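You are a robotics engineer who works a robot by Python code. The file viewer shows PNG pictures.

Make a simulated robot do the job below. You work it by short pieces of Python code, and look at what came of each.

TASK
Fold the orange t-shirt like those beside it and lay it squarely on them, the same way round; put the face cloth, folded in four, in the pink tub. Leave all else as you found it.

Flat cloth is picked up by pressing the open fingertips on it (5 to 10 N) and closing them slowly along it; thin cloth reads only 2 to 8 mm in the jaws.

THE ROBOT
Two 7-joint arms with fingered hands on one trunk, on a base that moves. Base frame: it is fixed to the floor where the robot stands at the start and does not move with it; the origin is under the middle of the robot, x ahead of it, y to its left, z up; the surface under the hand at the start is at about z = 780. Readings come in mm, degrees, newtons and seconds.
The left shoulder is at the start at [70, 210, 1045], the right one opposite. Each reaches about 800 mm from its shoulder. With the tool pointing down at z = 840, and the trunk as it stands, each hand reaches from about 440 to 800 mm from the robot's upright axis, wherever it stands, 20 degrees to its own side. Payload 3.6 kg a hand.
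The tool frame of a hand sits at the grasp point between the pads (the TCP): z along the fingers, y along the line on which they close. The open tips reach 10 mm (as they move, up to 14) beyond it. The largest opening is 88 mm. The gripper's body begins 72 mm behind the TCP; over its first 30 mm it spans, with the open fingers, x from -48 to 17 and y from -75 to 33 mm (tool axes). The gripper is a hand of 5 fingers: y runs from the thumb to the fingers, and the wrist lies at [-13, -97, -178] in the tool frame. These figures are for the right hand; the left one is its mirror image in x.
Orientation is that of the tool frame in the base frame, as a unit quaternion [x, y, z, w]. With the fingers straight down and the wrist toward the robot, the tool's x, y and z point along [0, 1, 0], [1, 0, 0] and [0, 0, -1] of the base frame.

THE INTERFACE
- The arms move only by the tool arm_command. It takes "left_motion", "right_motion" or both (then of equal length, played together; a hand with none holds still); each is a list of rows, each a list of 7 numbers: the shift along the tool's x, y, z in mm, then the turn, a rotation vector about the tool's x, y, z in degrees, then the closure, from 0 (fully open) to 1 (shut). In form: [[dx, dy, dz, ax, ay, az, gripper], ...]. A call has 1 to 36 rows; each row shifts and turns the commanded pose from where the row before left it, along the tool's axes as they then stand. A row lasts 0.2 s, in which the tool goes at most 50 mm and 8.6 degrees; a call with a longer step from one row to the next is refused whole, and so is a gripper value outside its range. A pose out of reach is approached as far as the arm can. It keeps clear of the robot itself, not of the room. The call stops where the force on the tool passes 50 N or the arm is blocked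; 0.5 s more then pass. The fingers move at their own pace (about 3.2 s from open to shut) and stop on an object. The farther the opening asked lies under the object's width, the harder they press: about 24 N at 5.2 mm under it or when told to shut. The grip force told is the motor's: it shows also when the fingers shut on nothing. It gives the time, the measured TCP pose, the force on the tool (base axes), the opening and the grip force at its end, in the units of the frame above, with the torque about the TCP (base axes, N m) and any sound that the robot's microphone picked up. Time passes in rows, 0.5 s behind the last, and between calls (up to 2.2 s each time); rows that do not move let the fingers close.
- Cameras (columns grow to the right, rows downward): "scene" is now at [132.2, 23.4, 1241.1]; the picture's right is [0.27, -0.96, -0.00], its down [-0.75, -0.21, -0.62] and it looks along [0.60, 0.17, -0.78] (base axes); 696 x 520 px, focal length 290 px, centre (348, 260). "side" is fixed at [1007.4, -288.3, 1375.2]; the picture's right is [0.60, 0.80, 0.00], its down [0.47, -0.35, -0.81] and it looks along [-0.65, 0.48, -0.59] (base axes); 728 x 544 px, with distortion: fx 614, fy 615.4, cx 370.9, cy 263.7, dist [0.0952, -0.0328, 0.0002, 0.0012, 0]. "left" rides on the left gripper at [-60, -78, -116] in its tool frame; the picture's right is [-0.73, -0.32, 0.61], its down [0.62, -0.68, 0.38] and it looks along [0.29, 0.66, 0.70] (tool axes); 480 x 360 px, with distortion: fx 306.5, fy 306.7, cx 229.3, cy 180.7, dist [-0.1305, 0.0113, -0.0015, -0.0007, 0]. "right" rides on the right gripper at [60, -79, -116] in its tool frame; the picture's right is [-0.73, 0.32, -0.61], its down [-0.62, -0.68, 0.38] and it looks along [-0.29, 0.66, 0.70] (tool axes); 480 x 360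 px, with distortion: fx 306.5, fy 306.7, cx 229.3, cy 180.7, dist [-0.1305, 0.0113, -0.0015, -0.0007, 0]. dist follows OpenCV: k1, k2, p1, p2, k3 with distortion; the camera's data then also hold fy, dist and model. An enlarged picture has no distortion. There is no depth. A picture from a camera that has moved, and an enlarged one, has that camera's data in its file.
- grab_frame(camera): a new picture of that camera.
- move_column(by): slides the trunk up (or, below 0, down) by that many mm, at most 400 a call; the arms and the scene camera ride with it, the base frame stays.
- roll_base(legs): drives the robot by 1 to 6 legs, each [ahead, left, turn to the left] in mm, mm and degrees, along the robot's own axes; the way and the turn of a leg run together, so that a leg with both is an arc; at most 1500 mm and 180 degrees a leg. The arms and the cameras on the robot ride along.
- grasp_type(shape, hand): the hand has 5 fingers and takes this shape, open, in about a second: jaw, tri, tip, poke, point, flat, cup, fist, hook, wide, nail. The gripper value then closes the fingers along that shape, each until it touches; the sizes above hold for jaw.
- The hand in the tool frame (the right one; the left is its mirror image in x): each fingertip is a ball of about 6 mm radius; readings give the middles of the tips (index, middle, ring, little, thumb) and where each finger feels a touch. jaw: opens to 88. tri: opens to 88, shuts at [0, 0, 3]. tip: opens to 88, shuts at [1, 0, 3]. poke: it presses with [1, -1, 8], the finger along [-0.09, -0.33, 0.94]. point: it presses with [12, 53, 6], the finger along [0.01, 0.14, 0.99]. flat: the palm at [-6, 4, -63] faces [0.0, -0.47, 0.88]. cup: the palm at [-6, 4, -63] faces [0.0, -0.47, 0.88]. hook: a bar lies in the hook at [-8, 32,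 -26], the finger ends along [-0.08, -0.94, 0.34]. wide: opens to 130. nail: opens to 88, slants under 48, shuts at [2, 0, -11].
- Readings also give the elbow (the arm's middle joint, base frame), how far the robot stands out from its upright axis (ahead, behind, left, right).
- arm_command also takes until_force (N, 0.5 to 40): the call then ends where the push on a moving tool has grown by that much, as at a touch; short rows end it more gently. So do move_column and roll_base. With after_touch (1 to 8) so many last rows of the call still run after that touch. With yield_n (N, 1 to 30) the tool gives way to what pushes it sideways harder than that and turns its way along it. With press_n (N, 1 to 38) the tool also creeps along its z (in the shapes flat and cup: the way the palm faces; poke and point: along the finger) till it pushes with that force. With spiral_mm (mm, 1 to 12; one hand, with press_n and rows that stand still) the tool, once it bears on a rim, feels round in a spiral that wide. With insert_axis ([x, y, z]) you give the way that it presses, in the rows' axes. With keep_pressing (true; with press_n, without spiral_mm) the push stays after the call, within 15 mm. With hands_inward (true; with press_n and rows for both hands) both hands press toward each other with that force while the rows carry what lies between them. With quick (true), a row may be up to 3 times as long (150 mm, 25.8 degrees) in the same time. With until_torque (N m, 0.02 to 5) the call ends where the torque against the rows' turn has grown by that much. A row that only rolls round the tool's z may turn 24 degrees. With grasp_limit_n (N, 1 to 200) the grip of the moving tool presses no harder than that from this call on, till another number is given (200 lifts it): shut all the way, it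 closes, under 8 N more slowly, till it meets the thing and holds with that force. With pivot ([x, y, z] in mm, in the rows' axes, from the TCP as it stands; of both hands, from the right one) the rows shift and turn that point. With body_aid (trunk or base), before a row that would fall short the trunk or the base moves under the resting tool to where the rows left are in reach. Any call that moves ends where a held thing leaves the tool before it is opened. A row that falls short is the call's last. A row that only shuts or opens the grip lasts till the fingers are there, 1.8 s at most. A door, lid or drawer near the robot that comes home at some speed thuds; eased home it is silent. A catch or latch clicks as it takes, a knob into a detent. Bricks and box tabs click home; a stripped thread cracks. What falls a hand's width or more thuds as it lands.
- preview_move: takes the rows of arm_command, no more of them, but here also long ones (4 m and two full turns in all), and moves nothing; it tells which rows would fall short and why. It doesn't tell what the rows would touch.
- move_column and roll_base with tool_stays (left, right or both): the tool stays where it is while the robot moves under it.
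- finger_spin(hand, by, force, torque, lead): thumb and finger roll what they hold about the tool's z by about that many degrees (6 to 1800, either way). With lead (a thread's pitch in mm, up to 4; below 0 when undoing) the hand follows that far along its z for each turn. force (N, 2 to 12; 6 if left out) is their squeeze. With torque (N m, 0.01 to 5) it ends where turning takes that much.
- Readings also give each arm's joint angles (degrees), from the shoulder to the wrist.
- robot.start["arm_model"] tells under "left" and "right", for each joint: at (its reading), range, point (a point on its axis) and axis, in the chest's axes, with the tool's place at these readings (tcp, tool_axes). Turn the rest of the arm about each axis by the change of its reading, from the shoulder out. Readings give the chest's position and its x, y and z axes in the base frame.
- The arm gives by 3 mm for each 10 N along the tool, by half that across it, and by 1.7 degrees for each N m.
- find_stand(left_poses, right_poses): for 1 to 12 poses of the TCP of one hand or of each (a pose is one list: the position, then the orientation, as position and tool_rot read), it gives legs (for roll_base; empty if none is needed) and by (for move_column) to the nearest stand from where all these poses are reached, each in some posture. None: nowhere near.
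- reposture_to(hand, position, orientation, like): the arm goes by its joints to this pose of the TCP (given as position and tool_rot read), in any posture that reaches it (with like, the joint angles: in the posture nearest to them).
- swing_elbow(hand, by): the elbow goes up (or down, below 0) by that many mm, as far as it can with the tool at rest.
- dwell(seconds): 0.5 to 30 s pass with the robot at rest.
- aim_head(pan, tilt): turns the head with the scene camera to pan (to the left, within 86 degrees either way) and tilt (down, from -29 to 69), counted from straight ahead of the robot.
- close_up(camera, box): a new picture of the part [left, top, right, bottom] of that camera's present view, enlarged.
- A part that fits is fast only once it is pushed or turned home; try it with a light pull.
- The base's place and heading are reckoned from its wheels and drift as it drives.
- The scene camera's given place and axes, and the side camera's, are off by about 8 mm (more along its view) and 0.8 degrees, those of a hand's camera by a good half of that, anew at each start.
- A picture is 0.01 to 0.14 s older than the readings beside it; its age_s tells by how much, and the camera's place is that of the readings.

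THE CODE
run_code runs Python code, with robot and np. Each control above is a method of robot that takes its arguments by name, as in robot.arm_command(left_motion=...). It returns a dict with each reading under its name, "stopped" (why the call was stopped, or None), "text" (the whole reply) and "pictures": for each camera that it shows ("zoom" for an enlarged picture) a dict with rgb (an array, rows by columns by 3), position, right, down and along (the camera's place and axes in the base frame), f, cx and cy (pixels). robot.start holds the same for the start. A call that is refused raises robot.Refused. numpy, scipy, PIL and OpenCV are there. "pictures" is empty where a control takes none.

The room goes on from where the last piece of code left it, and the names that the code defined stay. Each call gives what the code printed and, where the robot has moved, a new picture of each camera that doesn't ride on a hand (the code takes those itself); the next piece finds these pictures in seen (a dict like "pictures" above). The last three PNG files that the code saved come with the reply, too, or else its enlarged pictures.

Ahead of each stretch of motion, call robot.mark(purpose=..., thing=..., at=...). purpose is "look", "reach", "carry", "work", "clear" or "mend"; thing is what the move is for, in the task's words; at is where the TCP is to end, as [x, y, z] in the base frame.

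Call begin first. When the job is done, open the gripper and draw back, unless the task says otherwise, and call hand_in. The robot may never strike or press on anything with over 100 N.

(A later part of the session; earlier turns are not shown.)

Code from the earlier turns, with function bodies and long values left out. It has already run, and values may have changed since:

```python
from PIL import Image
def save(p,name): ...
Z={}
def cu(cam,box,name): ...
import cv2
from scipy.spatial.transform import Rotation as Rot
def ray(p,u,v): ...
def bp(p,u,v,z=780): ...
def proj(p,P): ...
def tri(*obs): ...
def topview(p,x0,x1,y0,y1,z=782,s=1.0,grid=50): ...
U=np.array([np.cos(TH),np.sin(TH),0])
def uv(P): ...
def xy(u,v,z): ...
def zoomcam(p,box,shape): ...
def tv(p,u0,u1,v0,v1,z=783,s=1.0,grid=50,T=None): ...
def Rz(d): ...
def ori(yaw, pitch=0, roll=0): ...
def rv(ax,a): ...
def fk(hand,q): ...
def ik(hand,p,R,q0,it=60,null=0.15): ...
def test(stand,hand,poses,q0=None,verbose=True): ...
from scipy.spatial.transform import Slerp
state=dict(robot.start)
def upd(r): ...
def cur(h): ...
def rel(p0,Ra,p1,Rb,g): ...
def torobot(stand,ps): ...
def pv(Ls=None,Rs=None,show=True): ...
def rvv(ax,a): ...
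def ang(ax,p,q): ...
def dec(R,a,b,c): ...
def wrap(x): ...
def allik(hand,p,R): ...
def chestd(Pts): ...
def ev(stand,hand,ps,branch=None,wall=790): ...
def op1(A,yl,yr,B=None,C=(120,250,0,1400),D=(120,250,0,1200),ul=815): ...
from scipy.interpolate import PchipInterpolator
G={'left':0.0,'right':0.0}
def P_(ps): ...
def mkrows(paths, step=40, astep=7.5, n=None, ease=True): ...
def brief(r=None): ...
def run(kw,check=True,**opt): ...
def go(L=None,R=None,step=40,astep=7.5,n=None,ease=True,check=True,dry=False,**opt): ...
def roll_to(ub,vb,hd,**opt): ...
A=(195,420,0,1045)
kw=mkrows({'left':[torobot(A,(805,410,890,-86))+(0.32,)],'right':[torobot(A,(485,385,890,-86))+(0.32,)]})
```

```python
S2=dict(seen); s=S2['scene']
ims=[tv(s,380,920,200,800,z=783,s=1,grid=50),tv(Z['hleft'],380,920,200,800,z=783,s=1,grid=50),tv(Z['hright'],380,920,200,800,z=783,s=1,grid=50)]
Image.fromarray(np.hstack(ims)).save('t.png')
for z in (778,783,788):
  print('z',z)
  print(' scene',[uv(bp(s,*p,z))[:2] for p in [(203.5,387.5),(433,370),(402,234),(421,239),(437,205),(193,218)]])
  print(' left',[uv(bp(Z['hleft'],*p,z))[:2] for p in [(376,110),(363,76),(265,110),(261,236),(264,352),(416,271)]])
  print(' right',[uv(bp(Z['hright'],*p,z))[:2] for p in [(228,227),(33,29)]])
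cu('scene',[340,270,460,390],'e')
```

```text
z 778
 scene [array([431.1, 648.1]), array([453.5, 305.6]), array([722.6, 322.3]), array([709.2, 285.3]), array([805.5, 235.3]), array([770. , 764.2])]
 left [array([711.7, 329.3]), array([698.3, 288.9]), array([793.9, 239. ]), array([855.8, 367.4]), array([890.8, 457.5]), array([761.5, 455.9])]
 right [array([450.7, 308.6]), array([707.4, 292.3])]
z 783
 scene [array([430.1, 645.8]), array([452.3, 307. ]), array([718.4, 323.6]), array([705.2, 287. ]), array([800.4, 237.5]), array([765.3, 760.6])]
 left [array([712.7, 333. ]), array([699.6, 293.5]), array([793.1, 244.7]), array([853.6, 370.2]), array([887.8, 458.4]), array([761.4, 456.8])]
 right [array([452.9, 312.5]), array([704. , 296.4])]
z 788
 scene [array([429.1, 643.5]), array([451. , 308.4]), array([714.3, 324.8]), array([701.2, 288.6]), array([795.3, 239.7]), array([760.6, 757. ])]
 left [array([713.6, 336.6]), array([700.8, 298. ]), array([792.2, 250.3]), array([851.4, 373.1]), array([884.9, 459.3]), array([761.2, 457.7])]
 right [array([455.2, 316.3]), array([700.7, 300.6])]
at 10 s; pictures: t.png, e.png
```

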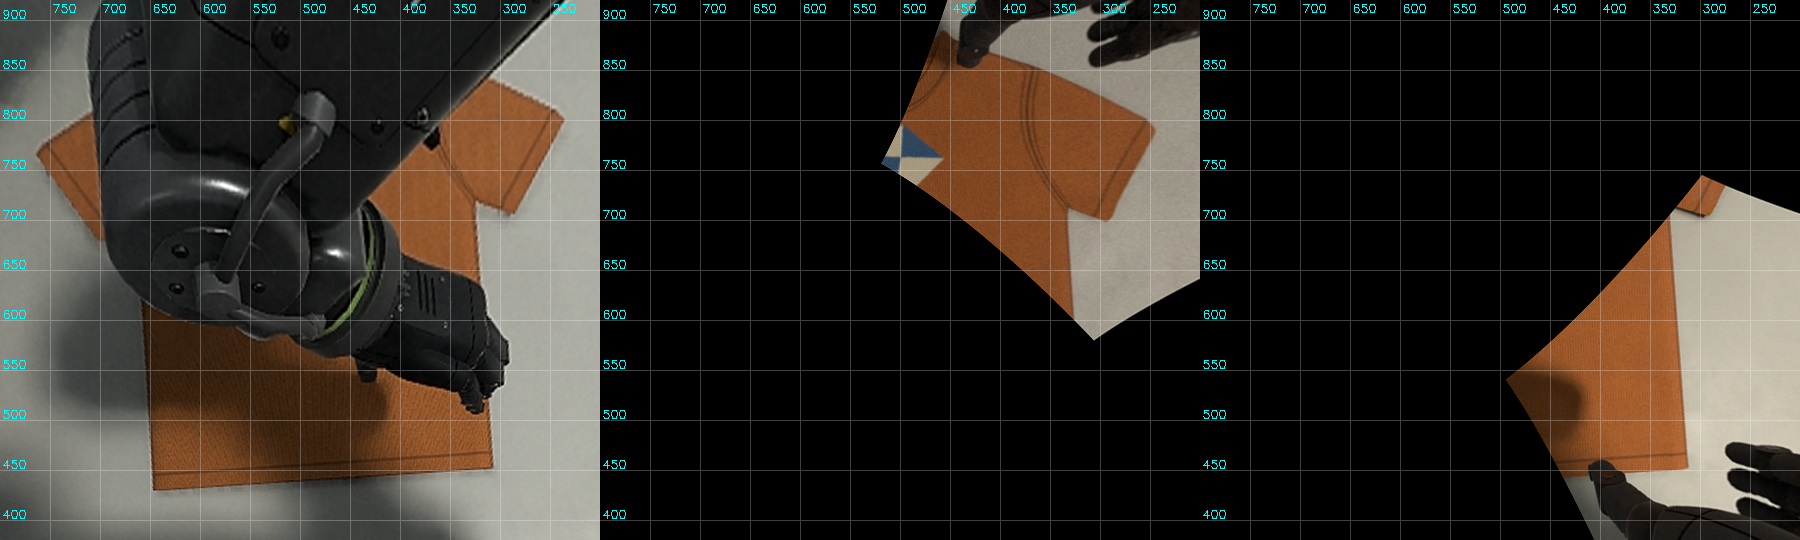

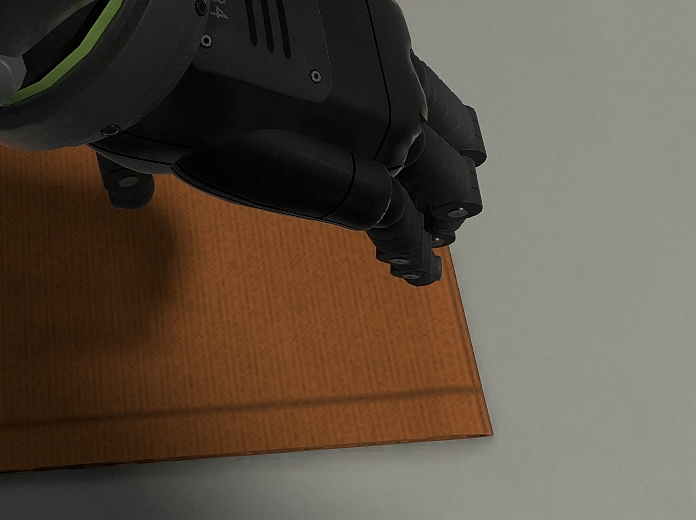

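```python
robot.mark(purpose='reach',thing='orange t-shirt',at=[float(x) for x in xy(832,413,796)])
r=go(L=[(832,413,806,-86.3,0.32)],R=[(478,390,806,-86.3,0.32)],step=25)
def still(n,g): return [[0,0,0,0,0,0,float(g)] for i in range(n)]
r=upd(robot.arm_command(left_motion=still(5,0.32),right_motion=still(5,0.32),press_n=7)); brief(r)
print(state['left_fingertips'],state['right_fingertips'])
def hands(*hs):
    ims=[]
    for c in hs or('left','right'):
        p=robot.grab_frame(camera=c)['pictures'][c]; Z['h'+c]=p; ims.append(cv2.resize(p['rgb'],None,fx=1.5,fy=1.5,interpolation=cv2.INTER_CUBIC))
    Image.fromarray(np.hstack(ims)).save('hands.png')
hands()
```

```text
left uvz [831.8 412.4 806. ] yaw -86.1 tilt 0.3 F [-0.5  0.2  0.5] w 59.1 gf 0.0 q [ 86.   8. -94.  44. 121. -61. -59.] elb [ 586.  658. 1019.]
right uvz [477.9 389.5 806.4] yaw -86.1 tilt 0.3 F [ 0.2 -0.5  0.4] w 62.9 gf 0.1 q [ 120.   -7. -120.  127.  -65.   81.   21.] elb [ 545.  289. 1182.]
base [210.1 434.3] hd -0.4 chest z 1045.3 t 11.7 stopped None
  > left joints allow a turn about the tool's z of: [10.0, -140.0]
  > right joints allow a turn about the tool's z of: [160.0, -50.0]
left uvz [832.2 413.  794.3] yaw -86.1 tilt 0.3 F [0.5 0.8 0.3] w 59.1 gf 0.1 q [ 84.   8. -94.  44. 121. -61. -60.] elb [ 585.  656. 1012.]
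right uvz [477.9 389.8 797.4] yaw -86.1 tilt 0.3 F [0.  0.  0.2] w 62.9 gf 0.0 q [ 119.   -8. -121.  126.  -66.   80.   21.] elb [ 547.  292. 1176.]
base [210.1 434.3] hd -0.4 chest z 1045.3 t 13.1 stopped None
  > left_mean force: [0.02, 0.15, 0.42]
  > right_mean force: [0.11, -0.11, 0.09]
  > left joints allow a turn about the tool's z of: [10.0, -140.0]
  > right joints allow a turn about the tool's z of: [160.0, -50.0]
[[-4.0, 36.2, 3.0], [9.0, 36.6, 2.8], [22.6, 35.9, 0.0], [35.1, 37.4, -11.5], [0.5, -35.7, 1.8]] [[5.0, 35.7, 3.3], [-9.0, 36.2, 3.8], [-23.6, 37.1, 0.0], [-35.6, 38.0, -10.6], [0.1, -36.3, 3.1]]
at 13 s; pictures: scene, side, hands.png
```

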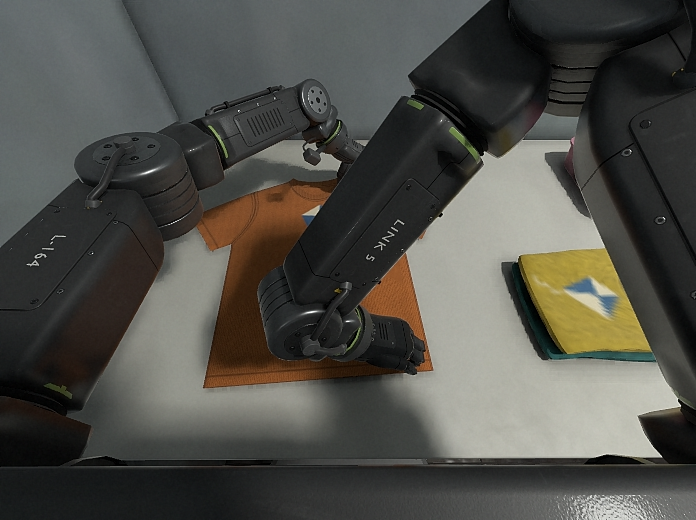

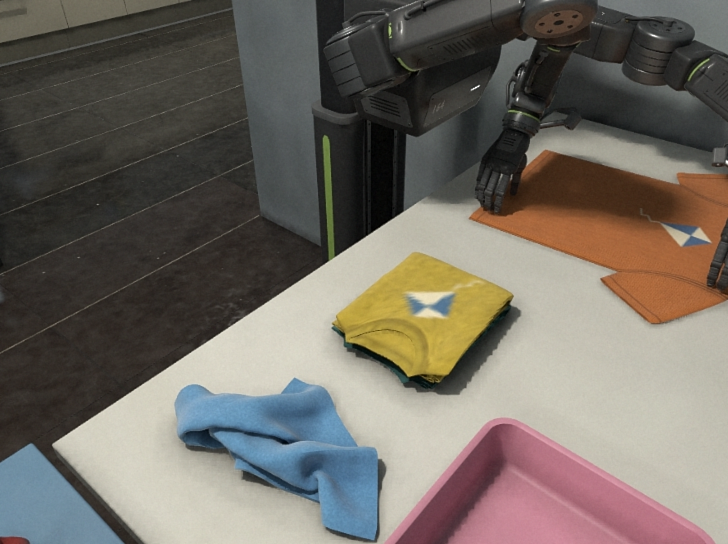

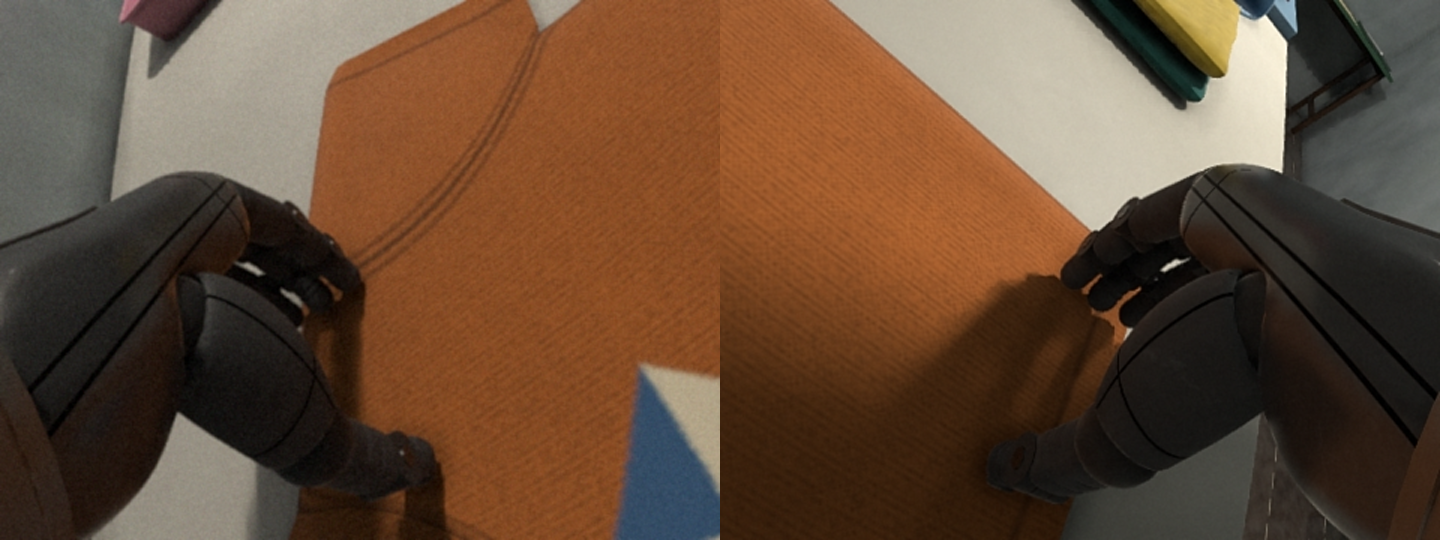

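```python
robot.mark(purpose='work',thing='orange t-shirt',at=[float(x) for x in xy(832,413,790)])
r=upd(robot.arm_command(left_motion=still(7,0.32),right_motion=still(7,0.32),press_n=7)); brief(r)
if min(state['left_contact_force'][2],state['right_contact_force'][2])>4:
    rows=[[0,0,0,0,0,0,float(g)] for g in list(np.linspace(0.32,1,17)[1:])+[1,1]]
    r=upd(robot.arm_command(left_motion=rows,right_motion=rows,press_n=7)); brief(r); G['left']=G['right']=1.0
hands()
```

```text
left uvz [831.6 412.5 790.8] yaw -86.1 tilt 0.3 F [0.1 0.1 8.2] w 59.9 gf 0.1 q [ 84.   8. -94.  43. 121. -60. -61.] elb [ 584.  657. 1009.]
right uvz [477.6 389.5 790.9] yaw -86.3 tilt 0.3 F [ 0.8 -1.3  5.2] w 33.5 gf 1.0 q [ 118.   -9. -122.  126.  -67.   80.   22.] elb [ 549.  295. 1171.]
base [210.1 434.2] hd -0.4 chest z 1045.3 t 15.2 stopped None
  > left_mean force: [0.28, 0.36, 5.4]
  > right_mean force: [0.15, -0.43, 3.81]
  > left joints allow a turn about the tool's z of: [10.0, -40.0]
  > right joints allow a turn about the tool's z of: [160.0, -50.0]
left uvz [831.7 413.  790.8] yaw -86.1 tilt 0.1 F [0.6 0.4 6.3] w 4.2 gf 23.8 q [ 83.   8. -93.  43. 120. -61. -60.] elb [ 585.  656. 1008.]
right uvz [477.3 389.6 790.7] yaw -86.1 tilt 0.3 F [-0.1 -0.5  7.8] w 6.1 gf 24.2 q [ 118.   -9. -122.  126.  -67.   80.   22.] elb [ 549.  295. 1170.]
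base [210.1 434.3] hd -0.4 chest z 1045.3 t 27.1 stopped None
  > left_mean force: [0.28, -0.2, 6.89]
  > right_mean force: [0.39, -0.57, 7.01]
  > left joints allow a turn about the tool's z of: [10.0, -140.0]
  > right joints allow a turn about the tool's z of: [160.0, -50.0]
at 27 s; pictures: scene, side, hands.png
```

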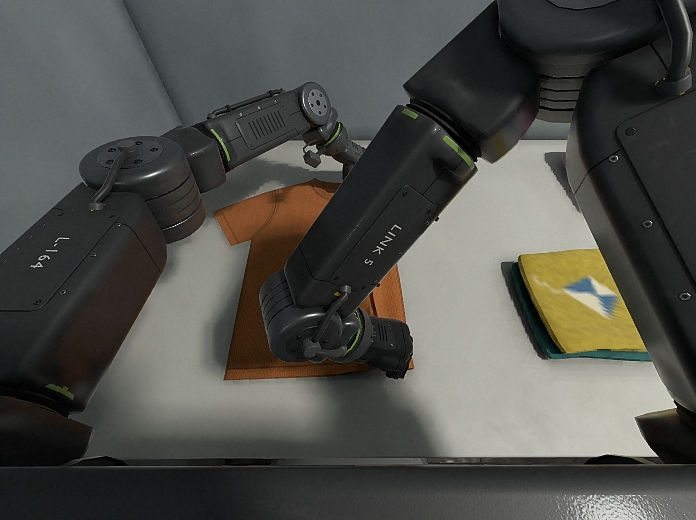

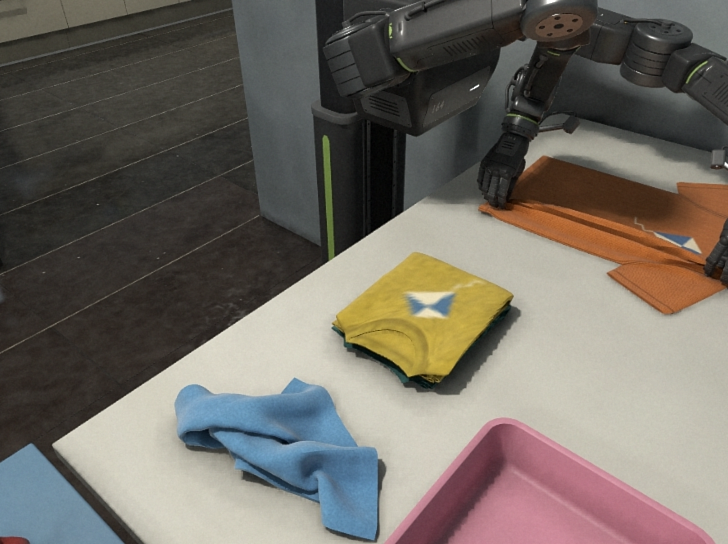

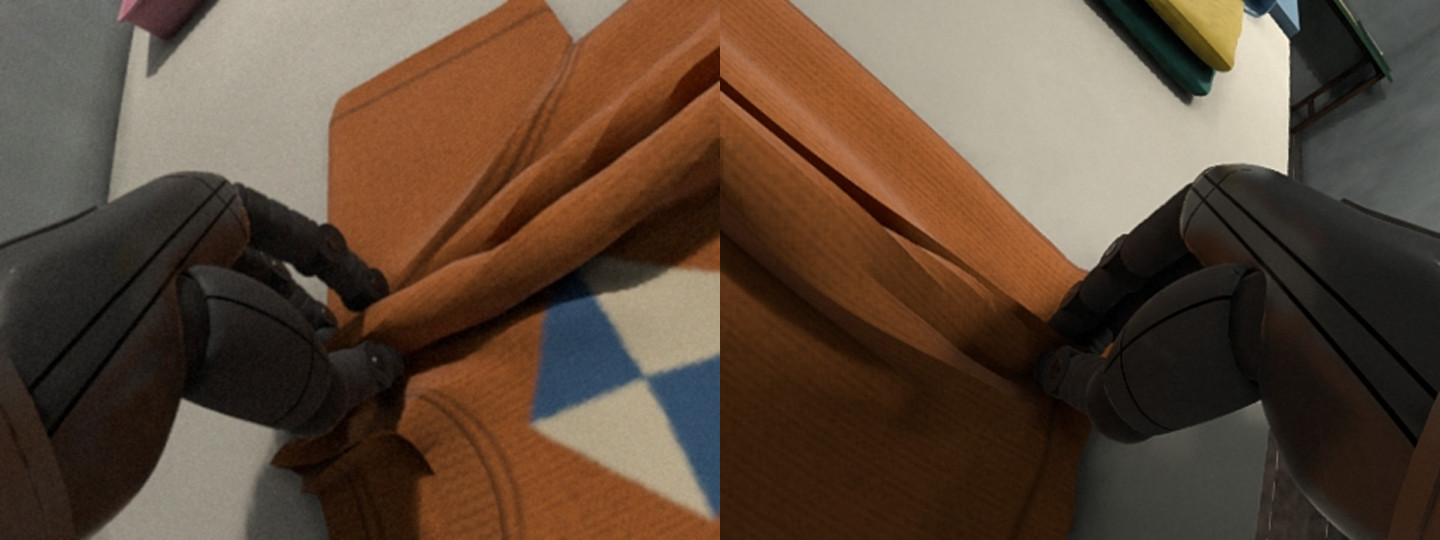

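```python
robot.mark(purpose='work',thing='orange t-shirt',at=[float(x) for x in xy(832,413,960)])
r=upd(robot.move_column(by=170)); brief(r)
hands()
cu('side',[440,40,728,320],'e')
```

```text
left uvz [832.2 412.9 956.4] yaw -86.1 tilt 0.3 F [-0.1 -0.3 -0.4] w 0.4 gf 23.6 q [ 83.   8. -93.  43. 120. -61. -60.] elb [ 584.  656. 1177.]
right uvz [478.6 389.5 957.9] yaw -86.3 tilt 0.1 F [ 0.1 -0.3 -0.3] w 5.9 gf 23.9 q [ 117.   -9. -122.  126.  -68.   79.   22.] elb [ 550.  296. 1338.]
base [210.1 434.3] hd -0.4 chest z 1215.6 t 29.8 stopped None
at 31 s; pictures: scene, side, hands.png, e.png
```

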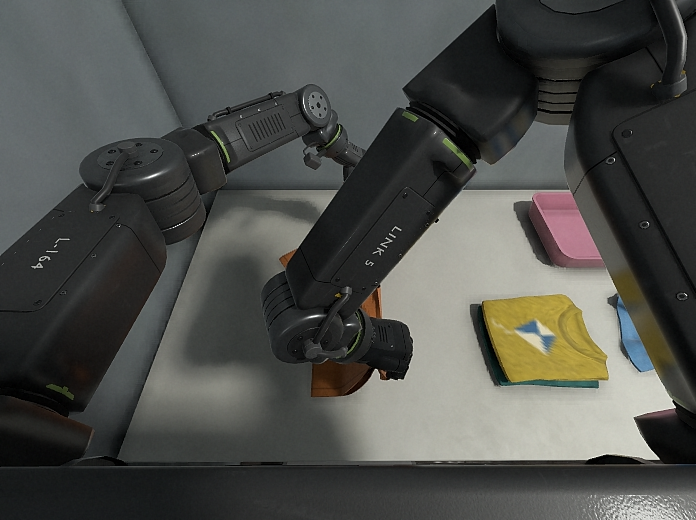

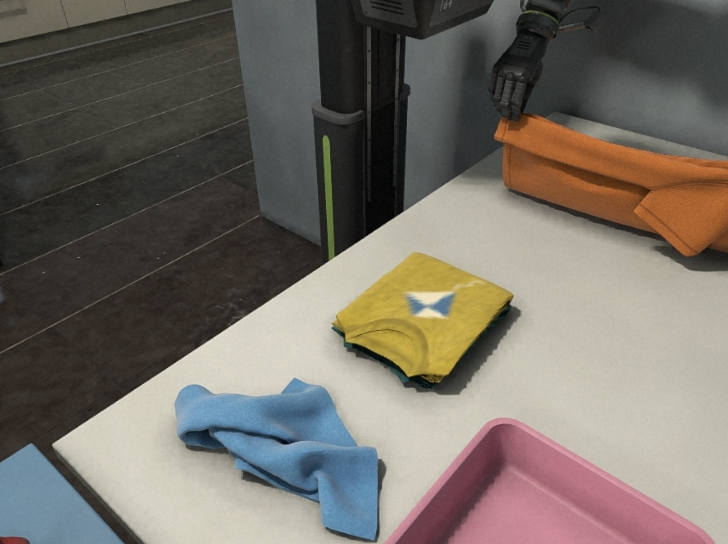

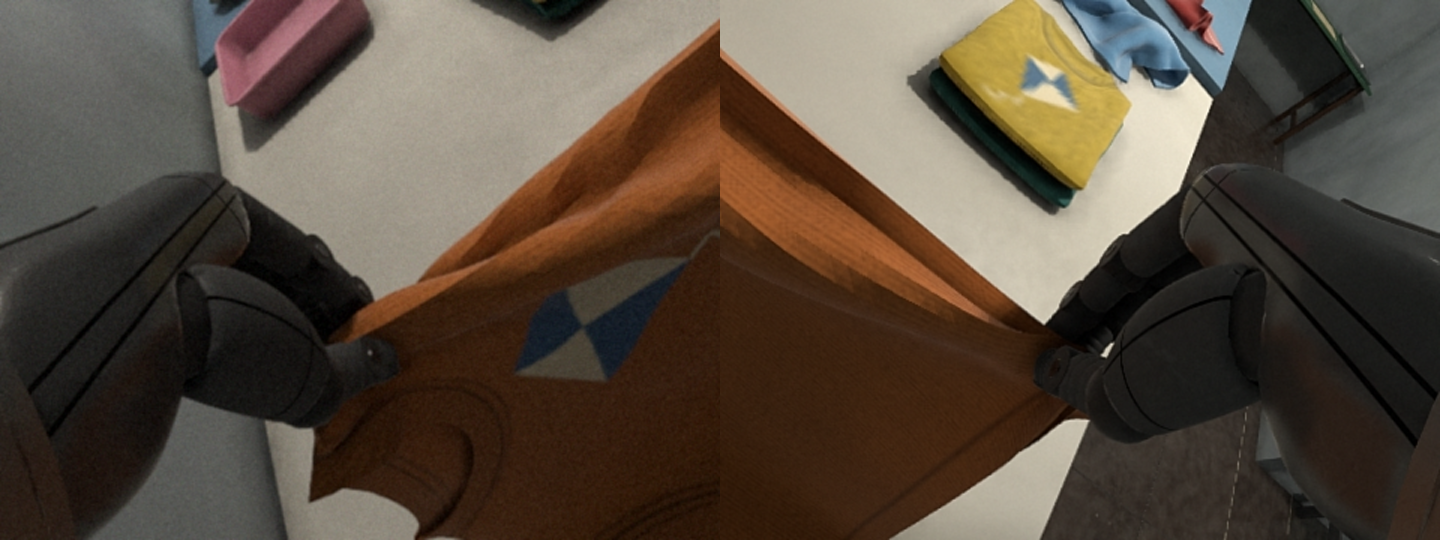

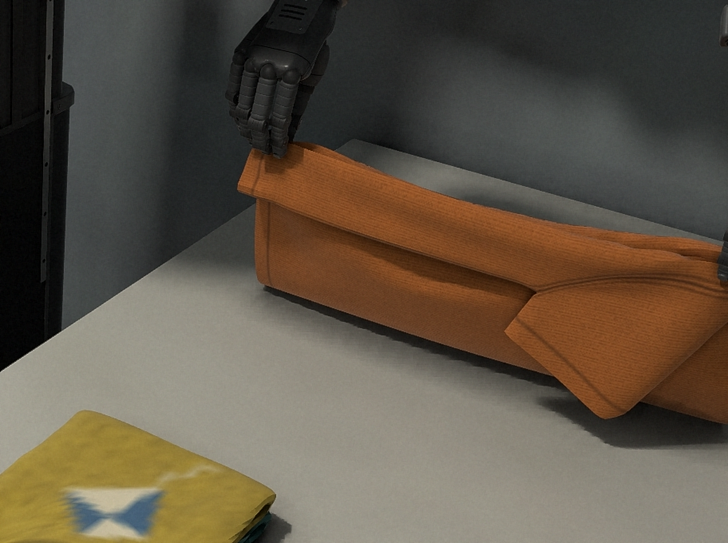

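```python
def pair(cu_,cv,z,angle,half=177.6,g=1.0,pitch=0):
    # angle: direction right hand -> left hand, from u toward v
    d=np.array([np.cos(np.radians(angle)),np.sin(np.radians(angle))])*half
    return (cu_+d[0],cv+d[1],z,angle-90,pitch,g),(cu_-d[0],cv-d[1],z,angle-90,pitch,g)
pp=[pair(668,402,1030,14),pair(688,402,1100,30),pair(700,400,1140,48)]
robot.mark(purpose='work',thing='orange t-shirt',at=[float(x) for x in xy(*pp[-1][0][:3])])
r=go(L=[p[0] for p in pp],R=[p[1] for p in pp],step=30,astep=6)
```

```text
left uvz [ 818.3  532.1 1140. ] yaw -42.4 tilt 0.3 F [0.2 0.1 0.1] w 0.3 gf 23.6 q [ 112.   35. -105.   83.  105.  -53.    5.] elb [ 530.  798. 1309.]
right uvz [ 580.8  267.7 1139.9] yaw -42.2 tilt 0.3 F [-0.2  0.2 -0.6] w 4.7 gf 24.1 q [ 158.   30. -134.  140.  -80.   76.  -52.] elb [ 396.   90. 1465.]
base [210.1 434.3] hd -0.4 chest z 1215.2 t 33.5 stopped None
  > left joints allow a turn about the tool's z of: [50.0, -100.0]
  > right joints allow a turn about the tool's z of: [50.0, -20.0]
at 34 s; pictures: scene, side
```

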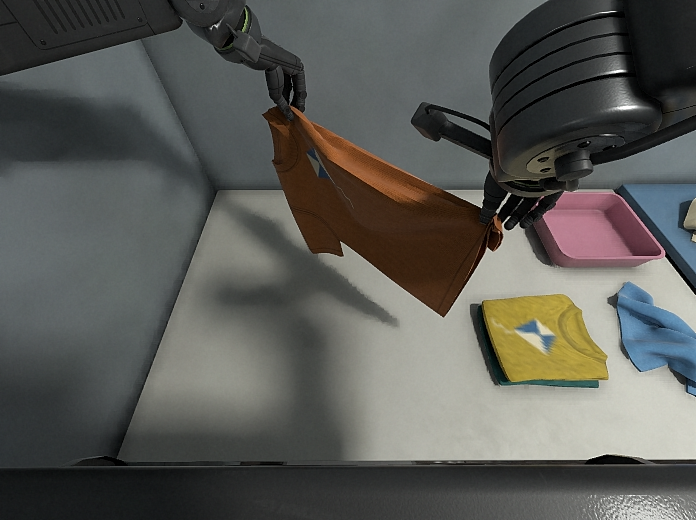

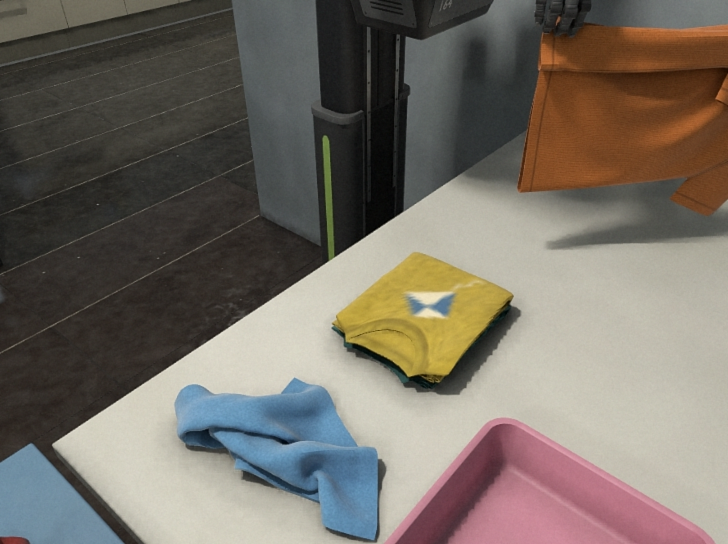

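```python
robot.mark(purpose='work',thing='orange t-shirt',at=[float(x) for x in xy(780,555,1130)])
r=roll_to(103,178,0)
pp=[pair(690,270,1145,72),pair(775,378,1130,92.5)]
r=go(L=[p[0] for p in pp],R=[p[1] for p in pp],step=30,astep=6)
r=upd(robot.dwell(seconds=1))
hands()
```

```text
left uvz [ 709.9  282.1 1139.9] yaw -41.9 tilt 0.4 F [-0.2  0.3  0.1] w 0.3 gf 23.3 q [ 112.   35. -105.   83.  105.  -53.    5.] elb [ 419.  545. 1309.]
right uvz [ 474.7   15.7 1139.9] yaw -41.8 tilt 0.1 F [ 0.   0.1 -0.2] w 0.4 gf 23.8 q [ 158.   30. -134.  140.  -80.   76.  -51.] elb [ 292. -165. 1465.]
base [101.9 182.5] hd 0.1 chest z 1215.2 t 36.3 stopped None
left uvz [ 766.6  555.5 1130.5] yaw 2.8 tilt 0.2 F [ 0.2 -0.6  0.3] w 0.3 gf 24.1 q [ 114.   49. -114.   67.   94.  -56.   21.] elb [ 376.  606. 1296.]
right uvz [ 782.3  201.3 1130.6] yaw 2.5 tilt 0.2 F [ 0.4 -0.4  0. ] w 0.3 gf 24.0 q [ 112.    1. -115.   53.  -86.   60. -128.] elb [ 460.   -9. 1319.]
base [101.9 182.5] hd 0.1 chest z 1216.0 t 40.6 stopped None
  > left joints allow a turn about the tool's z of: [50.0, -70.0]
  > right joints allow a turn about the tool's z of: [30.0, -30.0]
at 42 s; pictures: scene, side, hands.png
```

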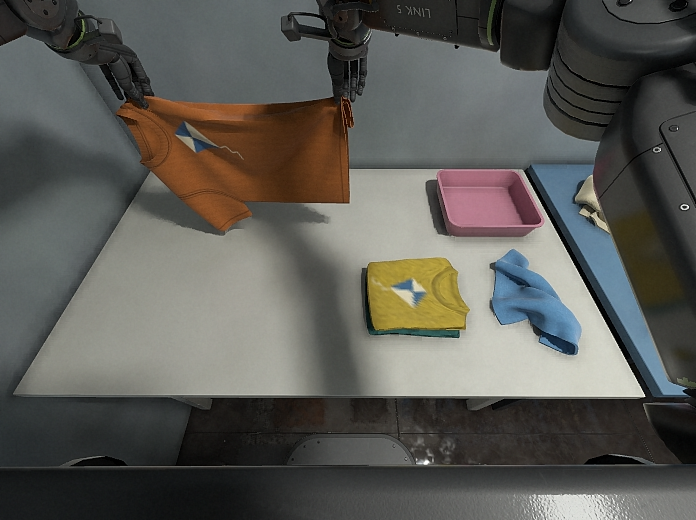

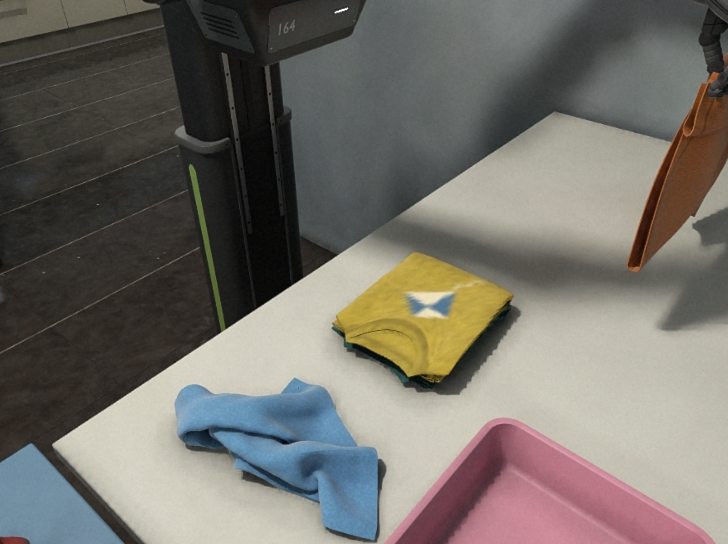

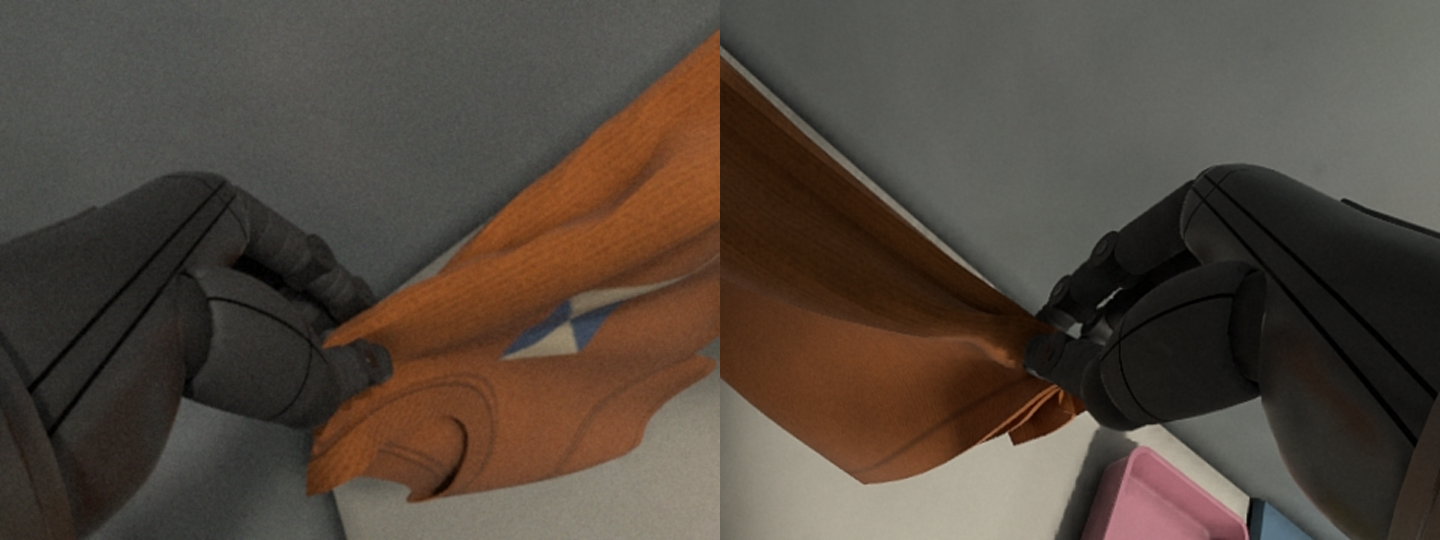

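```python
S3=dict(seen); s=S3['scene']
cu('scene',[105,60,375,262],'e')
cu('side',[600,40,728,290],'f')
p=cu('scene',[350,240,480,345],'g')
Image.fromarray(tv(p,420,700,-120,180,z=818,s=2,grid=20)).save('g.png')
def bpu(p,px,py,u):
    d=ray(p,px,py); return uv(p['position']+d*(u-p['position']@U)/(d@U))
for px in [(349,203),(250,203),(224,234),(252,216),(117,113),(141,163),(194,152)]: print(bpu(s,*px,772))
```

```text
[772.  180.6 884.7]
[772.  431.8 884. ]
[772.  540.6 761.4]
[772.  439.6 836.4]
[ 772.   618.5 1115.2]
[ 772.   638.5 1003.6]
[ 772.   509.8 1031.5]
at 42 s; pictures: e.png, f.png, g.png
```

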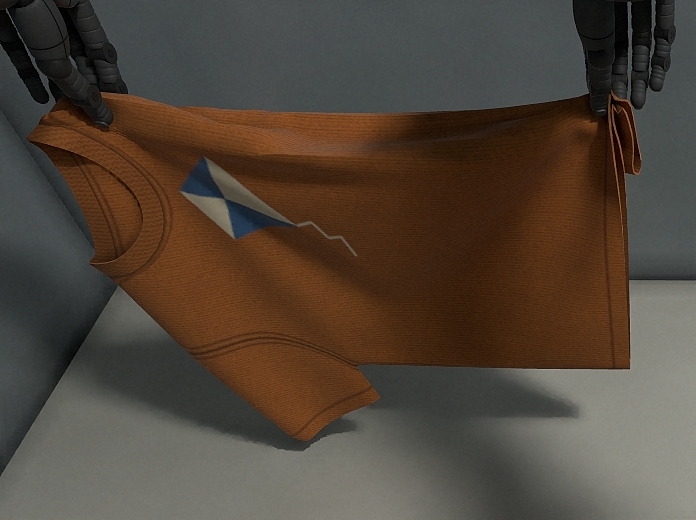

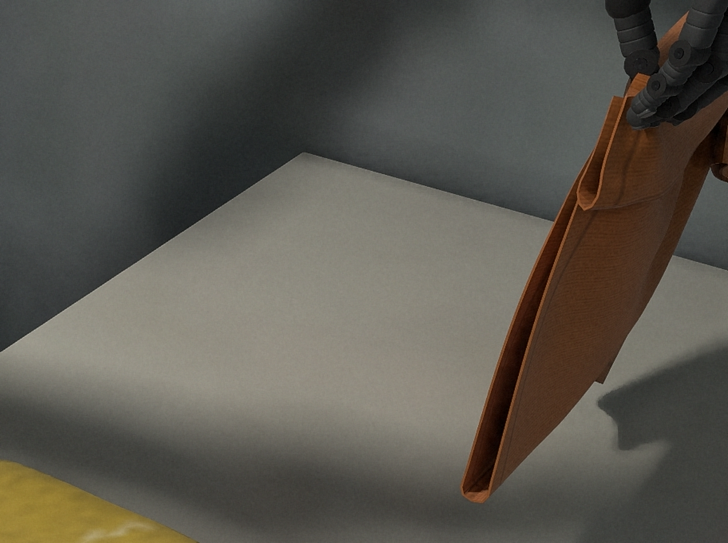

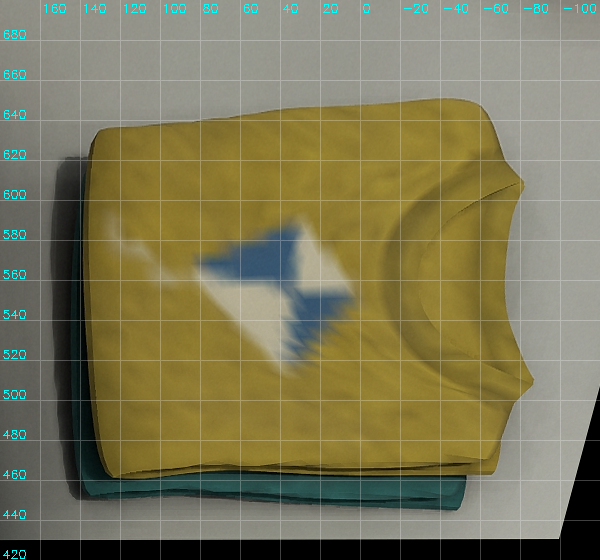

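```python
robot.mark(purpose='work',thing='orange t-shirt',at=[float(x) for x in xy(455,555,800)])
pp=[pair(822,380,1138,92.5),pair(788,380,1108,92.5),pair(725,380,1035,92.5,pitch=3),pair(535,380,842,92.5,pitch=12),pair(495,380,808,92.5,pitch=15),pair(462,380,800,92.5,pitch=15)]
r=go(L=[p[0] for p in pp],R=[p[1] for p in pp],step=22,astep=6)
hands()
```

```text
PREVIEW: right hand would fall short: row 3, 27, 28, 29 (row 3: the arm is stretched; short by 6.0 mm and 0.0 degrees; another posture of the arm reaches the last pose; with body_aid the robot looks for a place from which the rows are in reach)
left fingertips at the last pose, as now bent (base frame): [[324.0, 644.0, 799.0], [318.0, 658.0, 798.0], [306.0, 671.0, 800.0], [302.0, 683.0, 810.0], [310.0, 646.0, 798.0]]
right fingertips at the last pose, as now bent (base frame): [[419.0, 315.0, 798.0], [417.0, 298.0, 798.0], [418.0, 284.0, 799.0], [421.0, 271.0, 809.0], [407.0, 310.0, 797.0]]
Traceback (most recent call last):
  File "code24", line 4, in <module>
    r=go(L=[p[0] for p in pp],R=[p[1] for p in pp],step=22,astep=6)
  File "code15", line 52, in go
    return run(kw,check,**opt)
  File "code15", line 38, in run
    if 'every row is in reach' not in t: print('PREVIEW:',t); raise RuntimeError('not in reach')
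                                                              ^^^^^^^^^^^^^^^^^^^^^^^^^^^^^^^^^^
RuntimeError: not in reach
at 42 s; pictures: scene, side
```

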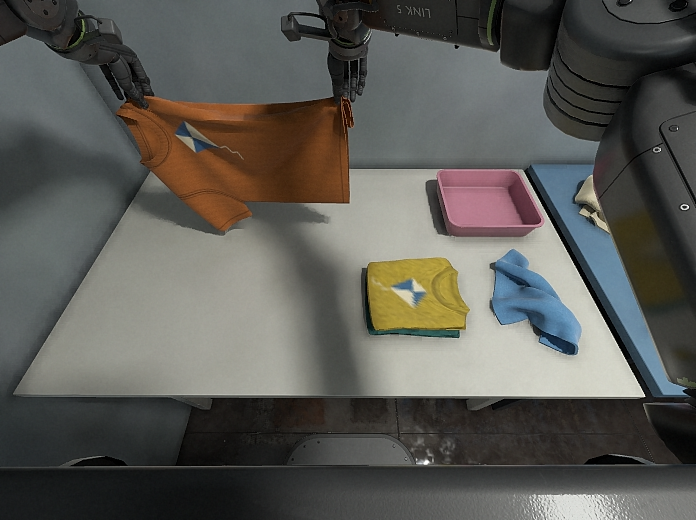

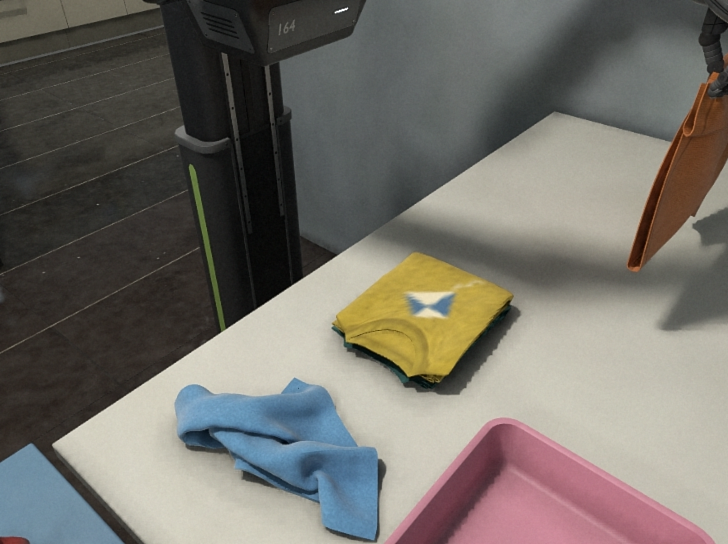

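```python
for pe in (0,6,10):
    pp=[pair(815,380,1138,92.5,pitch=5),pair(786,380,1108,92.5,pitch=5),pair(725,380,1035,92.5,pitch=5),pair(535,380,842,92.5,pitch=pe),pair(495,380,808,92.5,pitch=pe),pair(462,380,799,92.5,pitch=pe)]
    go(L=[p[0] for p in pp],R=[p[1] for p in pp],step=22,astep=6,dry=True)
```

```text
29 rows
every row is in reach
29 rows
every row is in reach
29 rows
every row is in reach
at 42 s; pictures: scene, side
```

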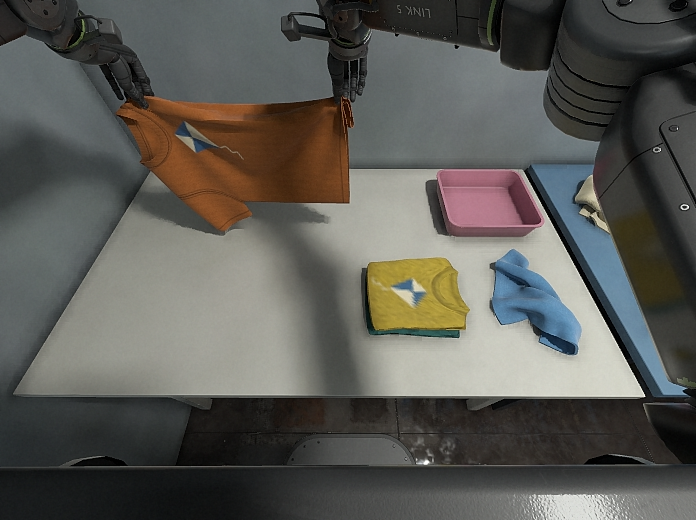

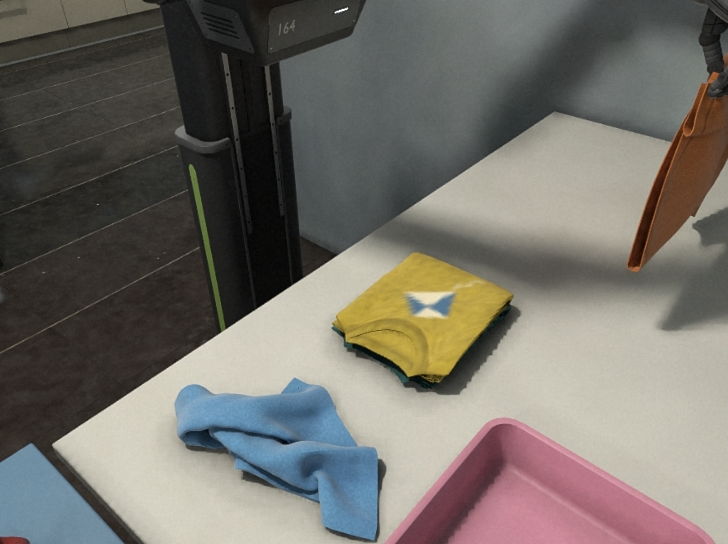

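```python
robot.mark(purpose='work',thing='orange t-shirt',at=[float(x) for x in xy(455,557,799)])
r=go(L=[p[0] for p in pp],R=[p[1] for p in pp],step=22,astep=6)
hands()
```

```text
left uvz [454.  556.2 799.4] yaw 2.5 tilt 10.0 F [0.6 0.1 1.4] w 0.1 gf 23.8 q [  67.   87. -127.  121.  -27.  -39.  115.] elb [ 197.  696. 1184.]
right uvz [470.1 201.1 798.3] yaw 2.4 tilt 10.0 F [0.  0.7 1.1] w 0.3 gf 23.8 q [  90.  -12. -147.  114. -151.   81.  -26.] elb [ 466.   52. 1189.]
base [101.9 182.5] hd 0.1 chest z 1214.7 t 48.0 stopped None
  > left joints allow a turn about the tool's z of: [30.0, -70.0]
  > right joints allow a turn about the tool's z of: [250.0, -10.0]
at 48 s; pictures: scene, side, hands.png
```

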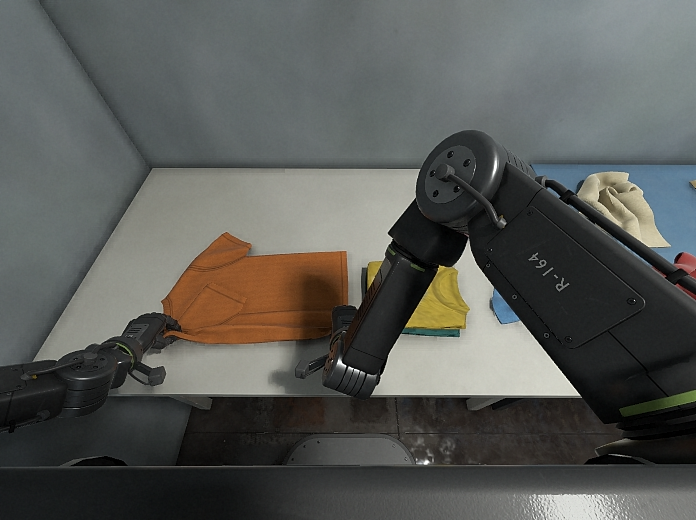

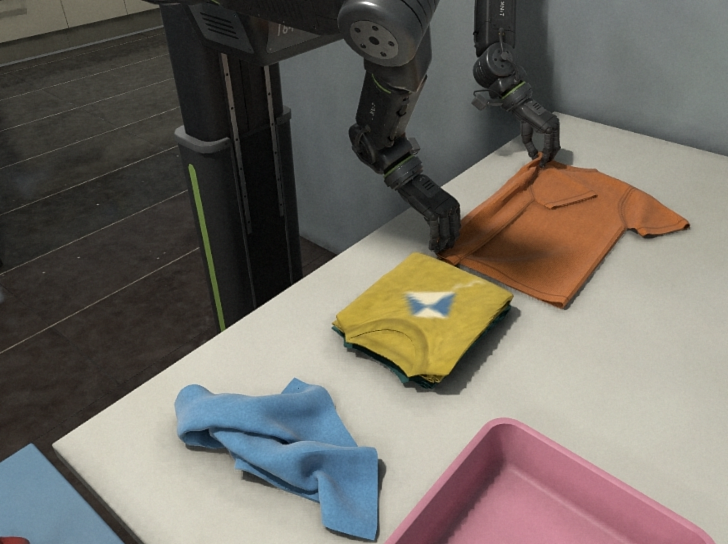

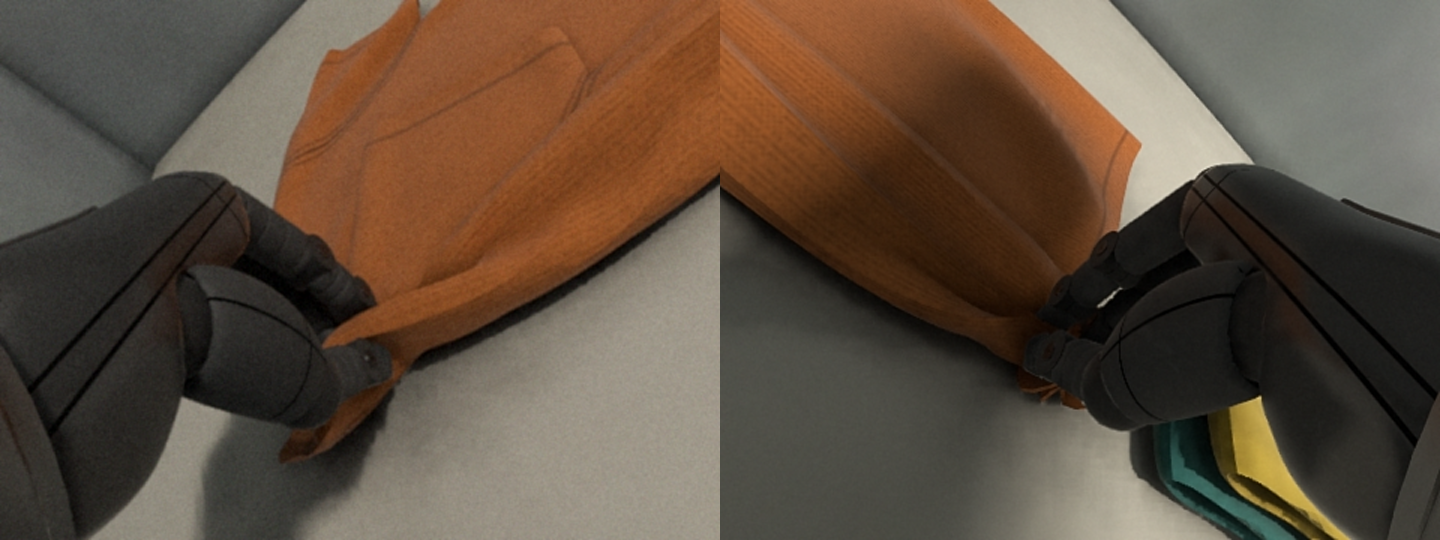

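```python
robot.mark(purpose='clear',thing='orange t-shirt',at=[float(x) for x in xy(560,540,930)])
r=go(L=[(452,557,802,2.5,10,0.6)],R=[(468,202,802,2.5,10,0.6)],n=3,ease=False)
r=go(L=[(448,557,845,2.5,8,0.55),(600,560,930,2.5,0,0.5)],R=[(464,202,845,2.5,8,0.55),(620,170,930,10,0,0.5)],step=30)
S4=dict(seen)
p=cu('scene',[140,205,380,385],'e'); Image.fromarray(tv(p,380,850,120,680,z=784,s=1.6,grid=50)).save('g.png')
cu('side',[420,120,710,337],'f')
```

```text
left uvz [451.5 557.9 801.2] yaw 2.5 tilt 9.9 F [0.1 0.1 0.9] w 35.4 gf 0.1 q [  67.   88. -127.  122.  -27.  -38.  115.] elb [ 192.  697. 1186.]
right uvz [468.  202.3 801.8] yaw 2.5 tilt 10.0 F [-0.2  0.9  0.2] w 35.2 gf 0.0 q [  90.  -12. -146.  115. -150.   82.  -26.] elb [ 466.   54. 1191.]
base [101.9 182.5] hd 0.1 chest z 1214.7 t 49.2 stopped None
  > left joints allow a turn about the tool's z of: [30.0, -70.0]
  > right joints allow a turn about the tool's z of: [250.0, -10.0]
left uvz [600.7 558.9 930.8] yaw 2.3 tilt 0.3 F [ 0.3 -0.2  0.1] w 43.6 gf 0.0 q [ 74.  80. -92. 111.  52. -46.  49.] elb [ 248.  688. 1192.]
right uvz [619.3 169.5 930.1] yaw 10.0 tilt 0.2 F [0.2 0.  0. ] w 43.7 gf 0.2 q [ 106.   16. -129.  107. -131.   52.  -77.] elb [ 465.  -92. 1279.]
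base [101.9 182.5] hd 0.1 chest z 1215.6 t 52.1 stopped None
  > left joints allow a turn about the tool's z of: [100.0, -100.0]
  > right joints allow a turn about the tool's z of: [100.0, -40.0]
at 52 s; pictures: scene, side, e.png, g.png, f.png
```

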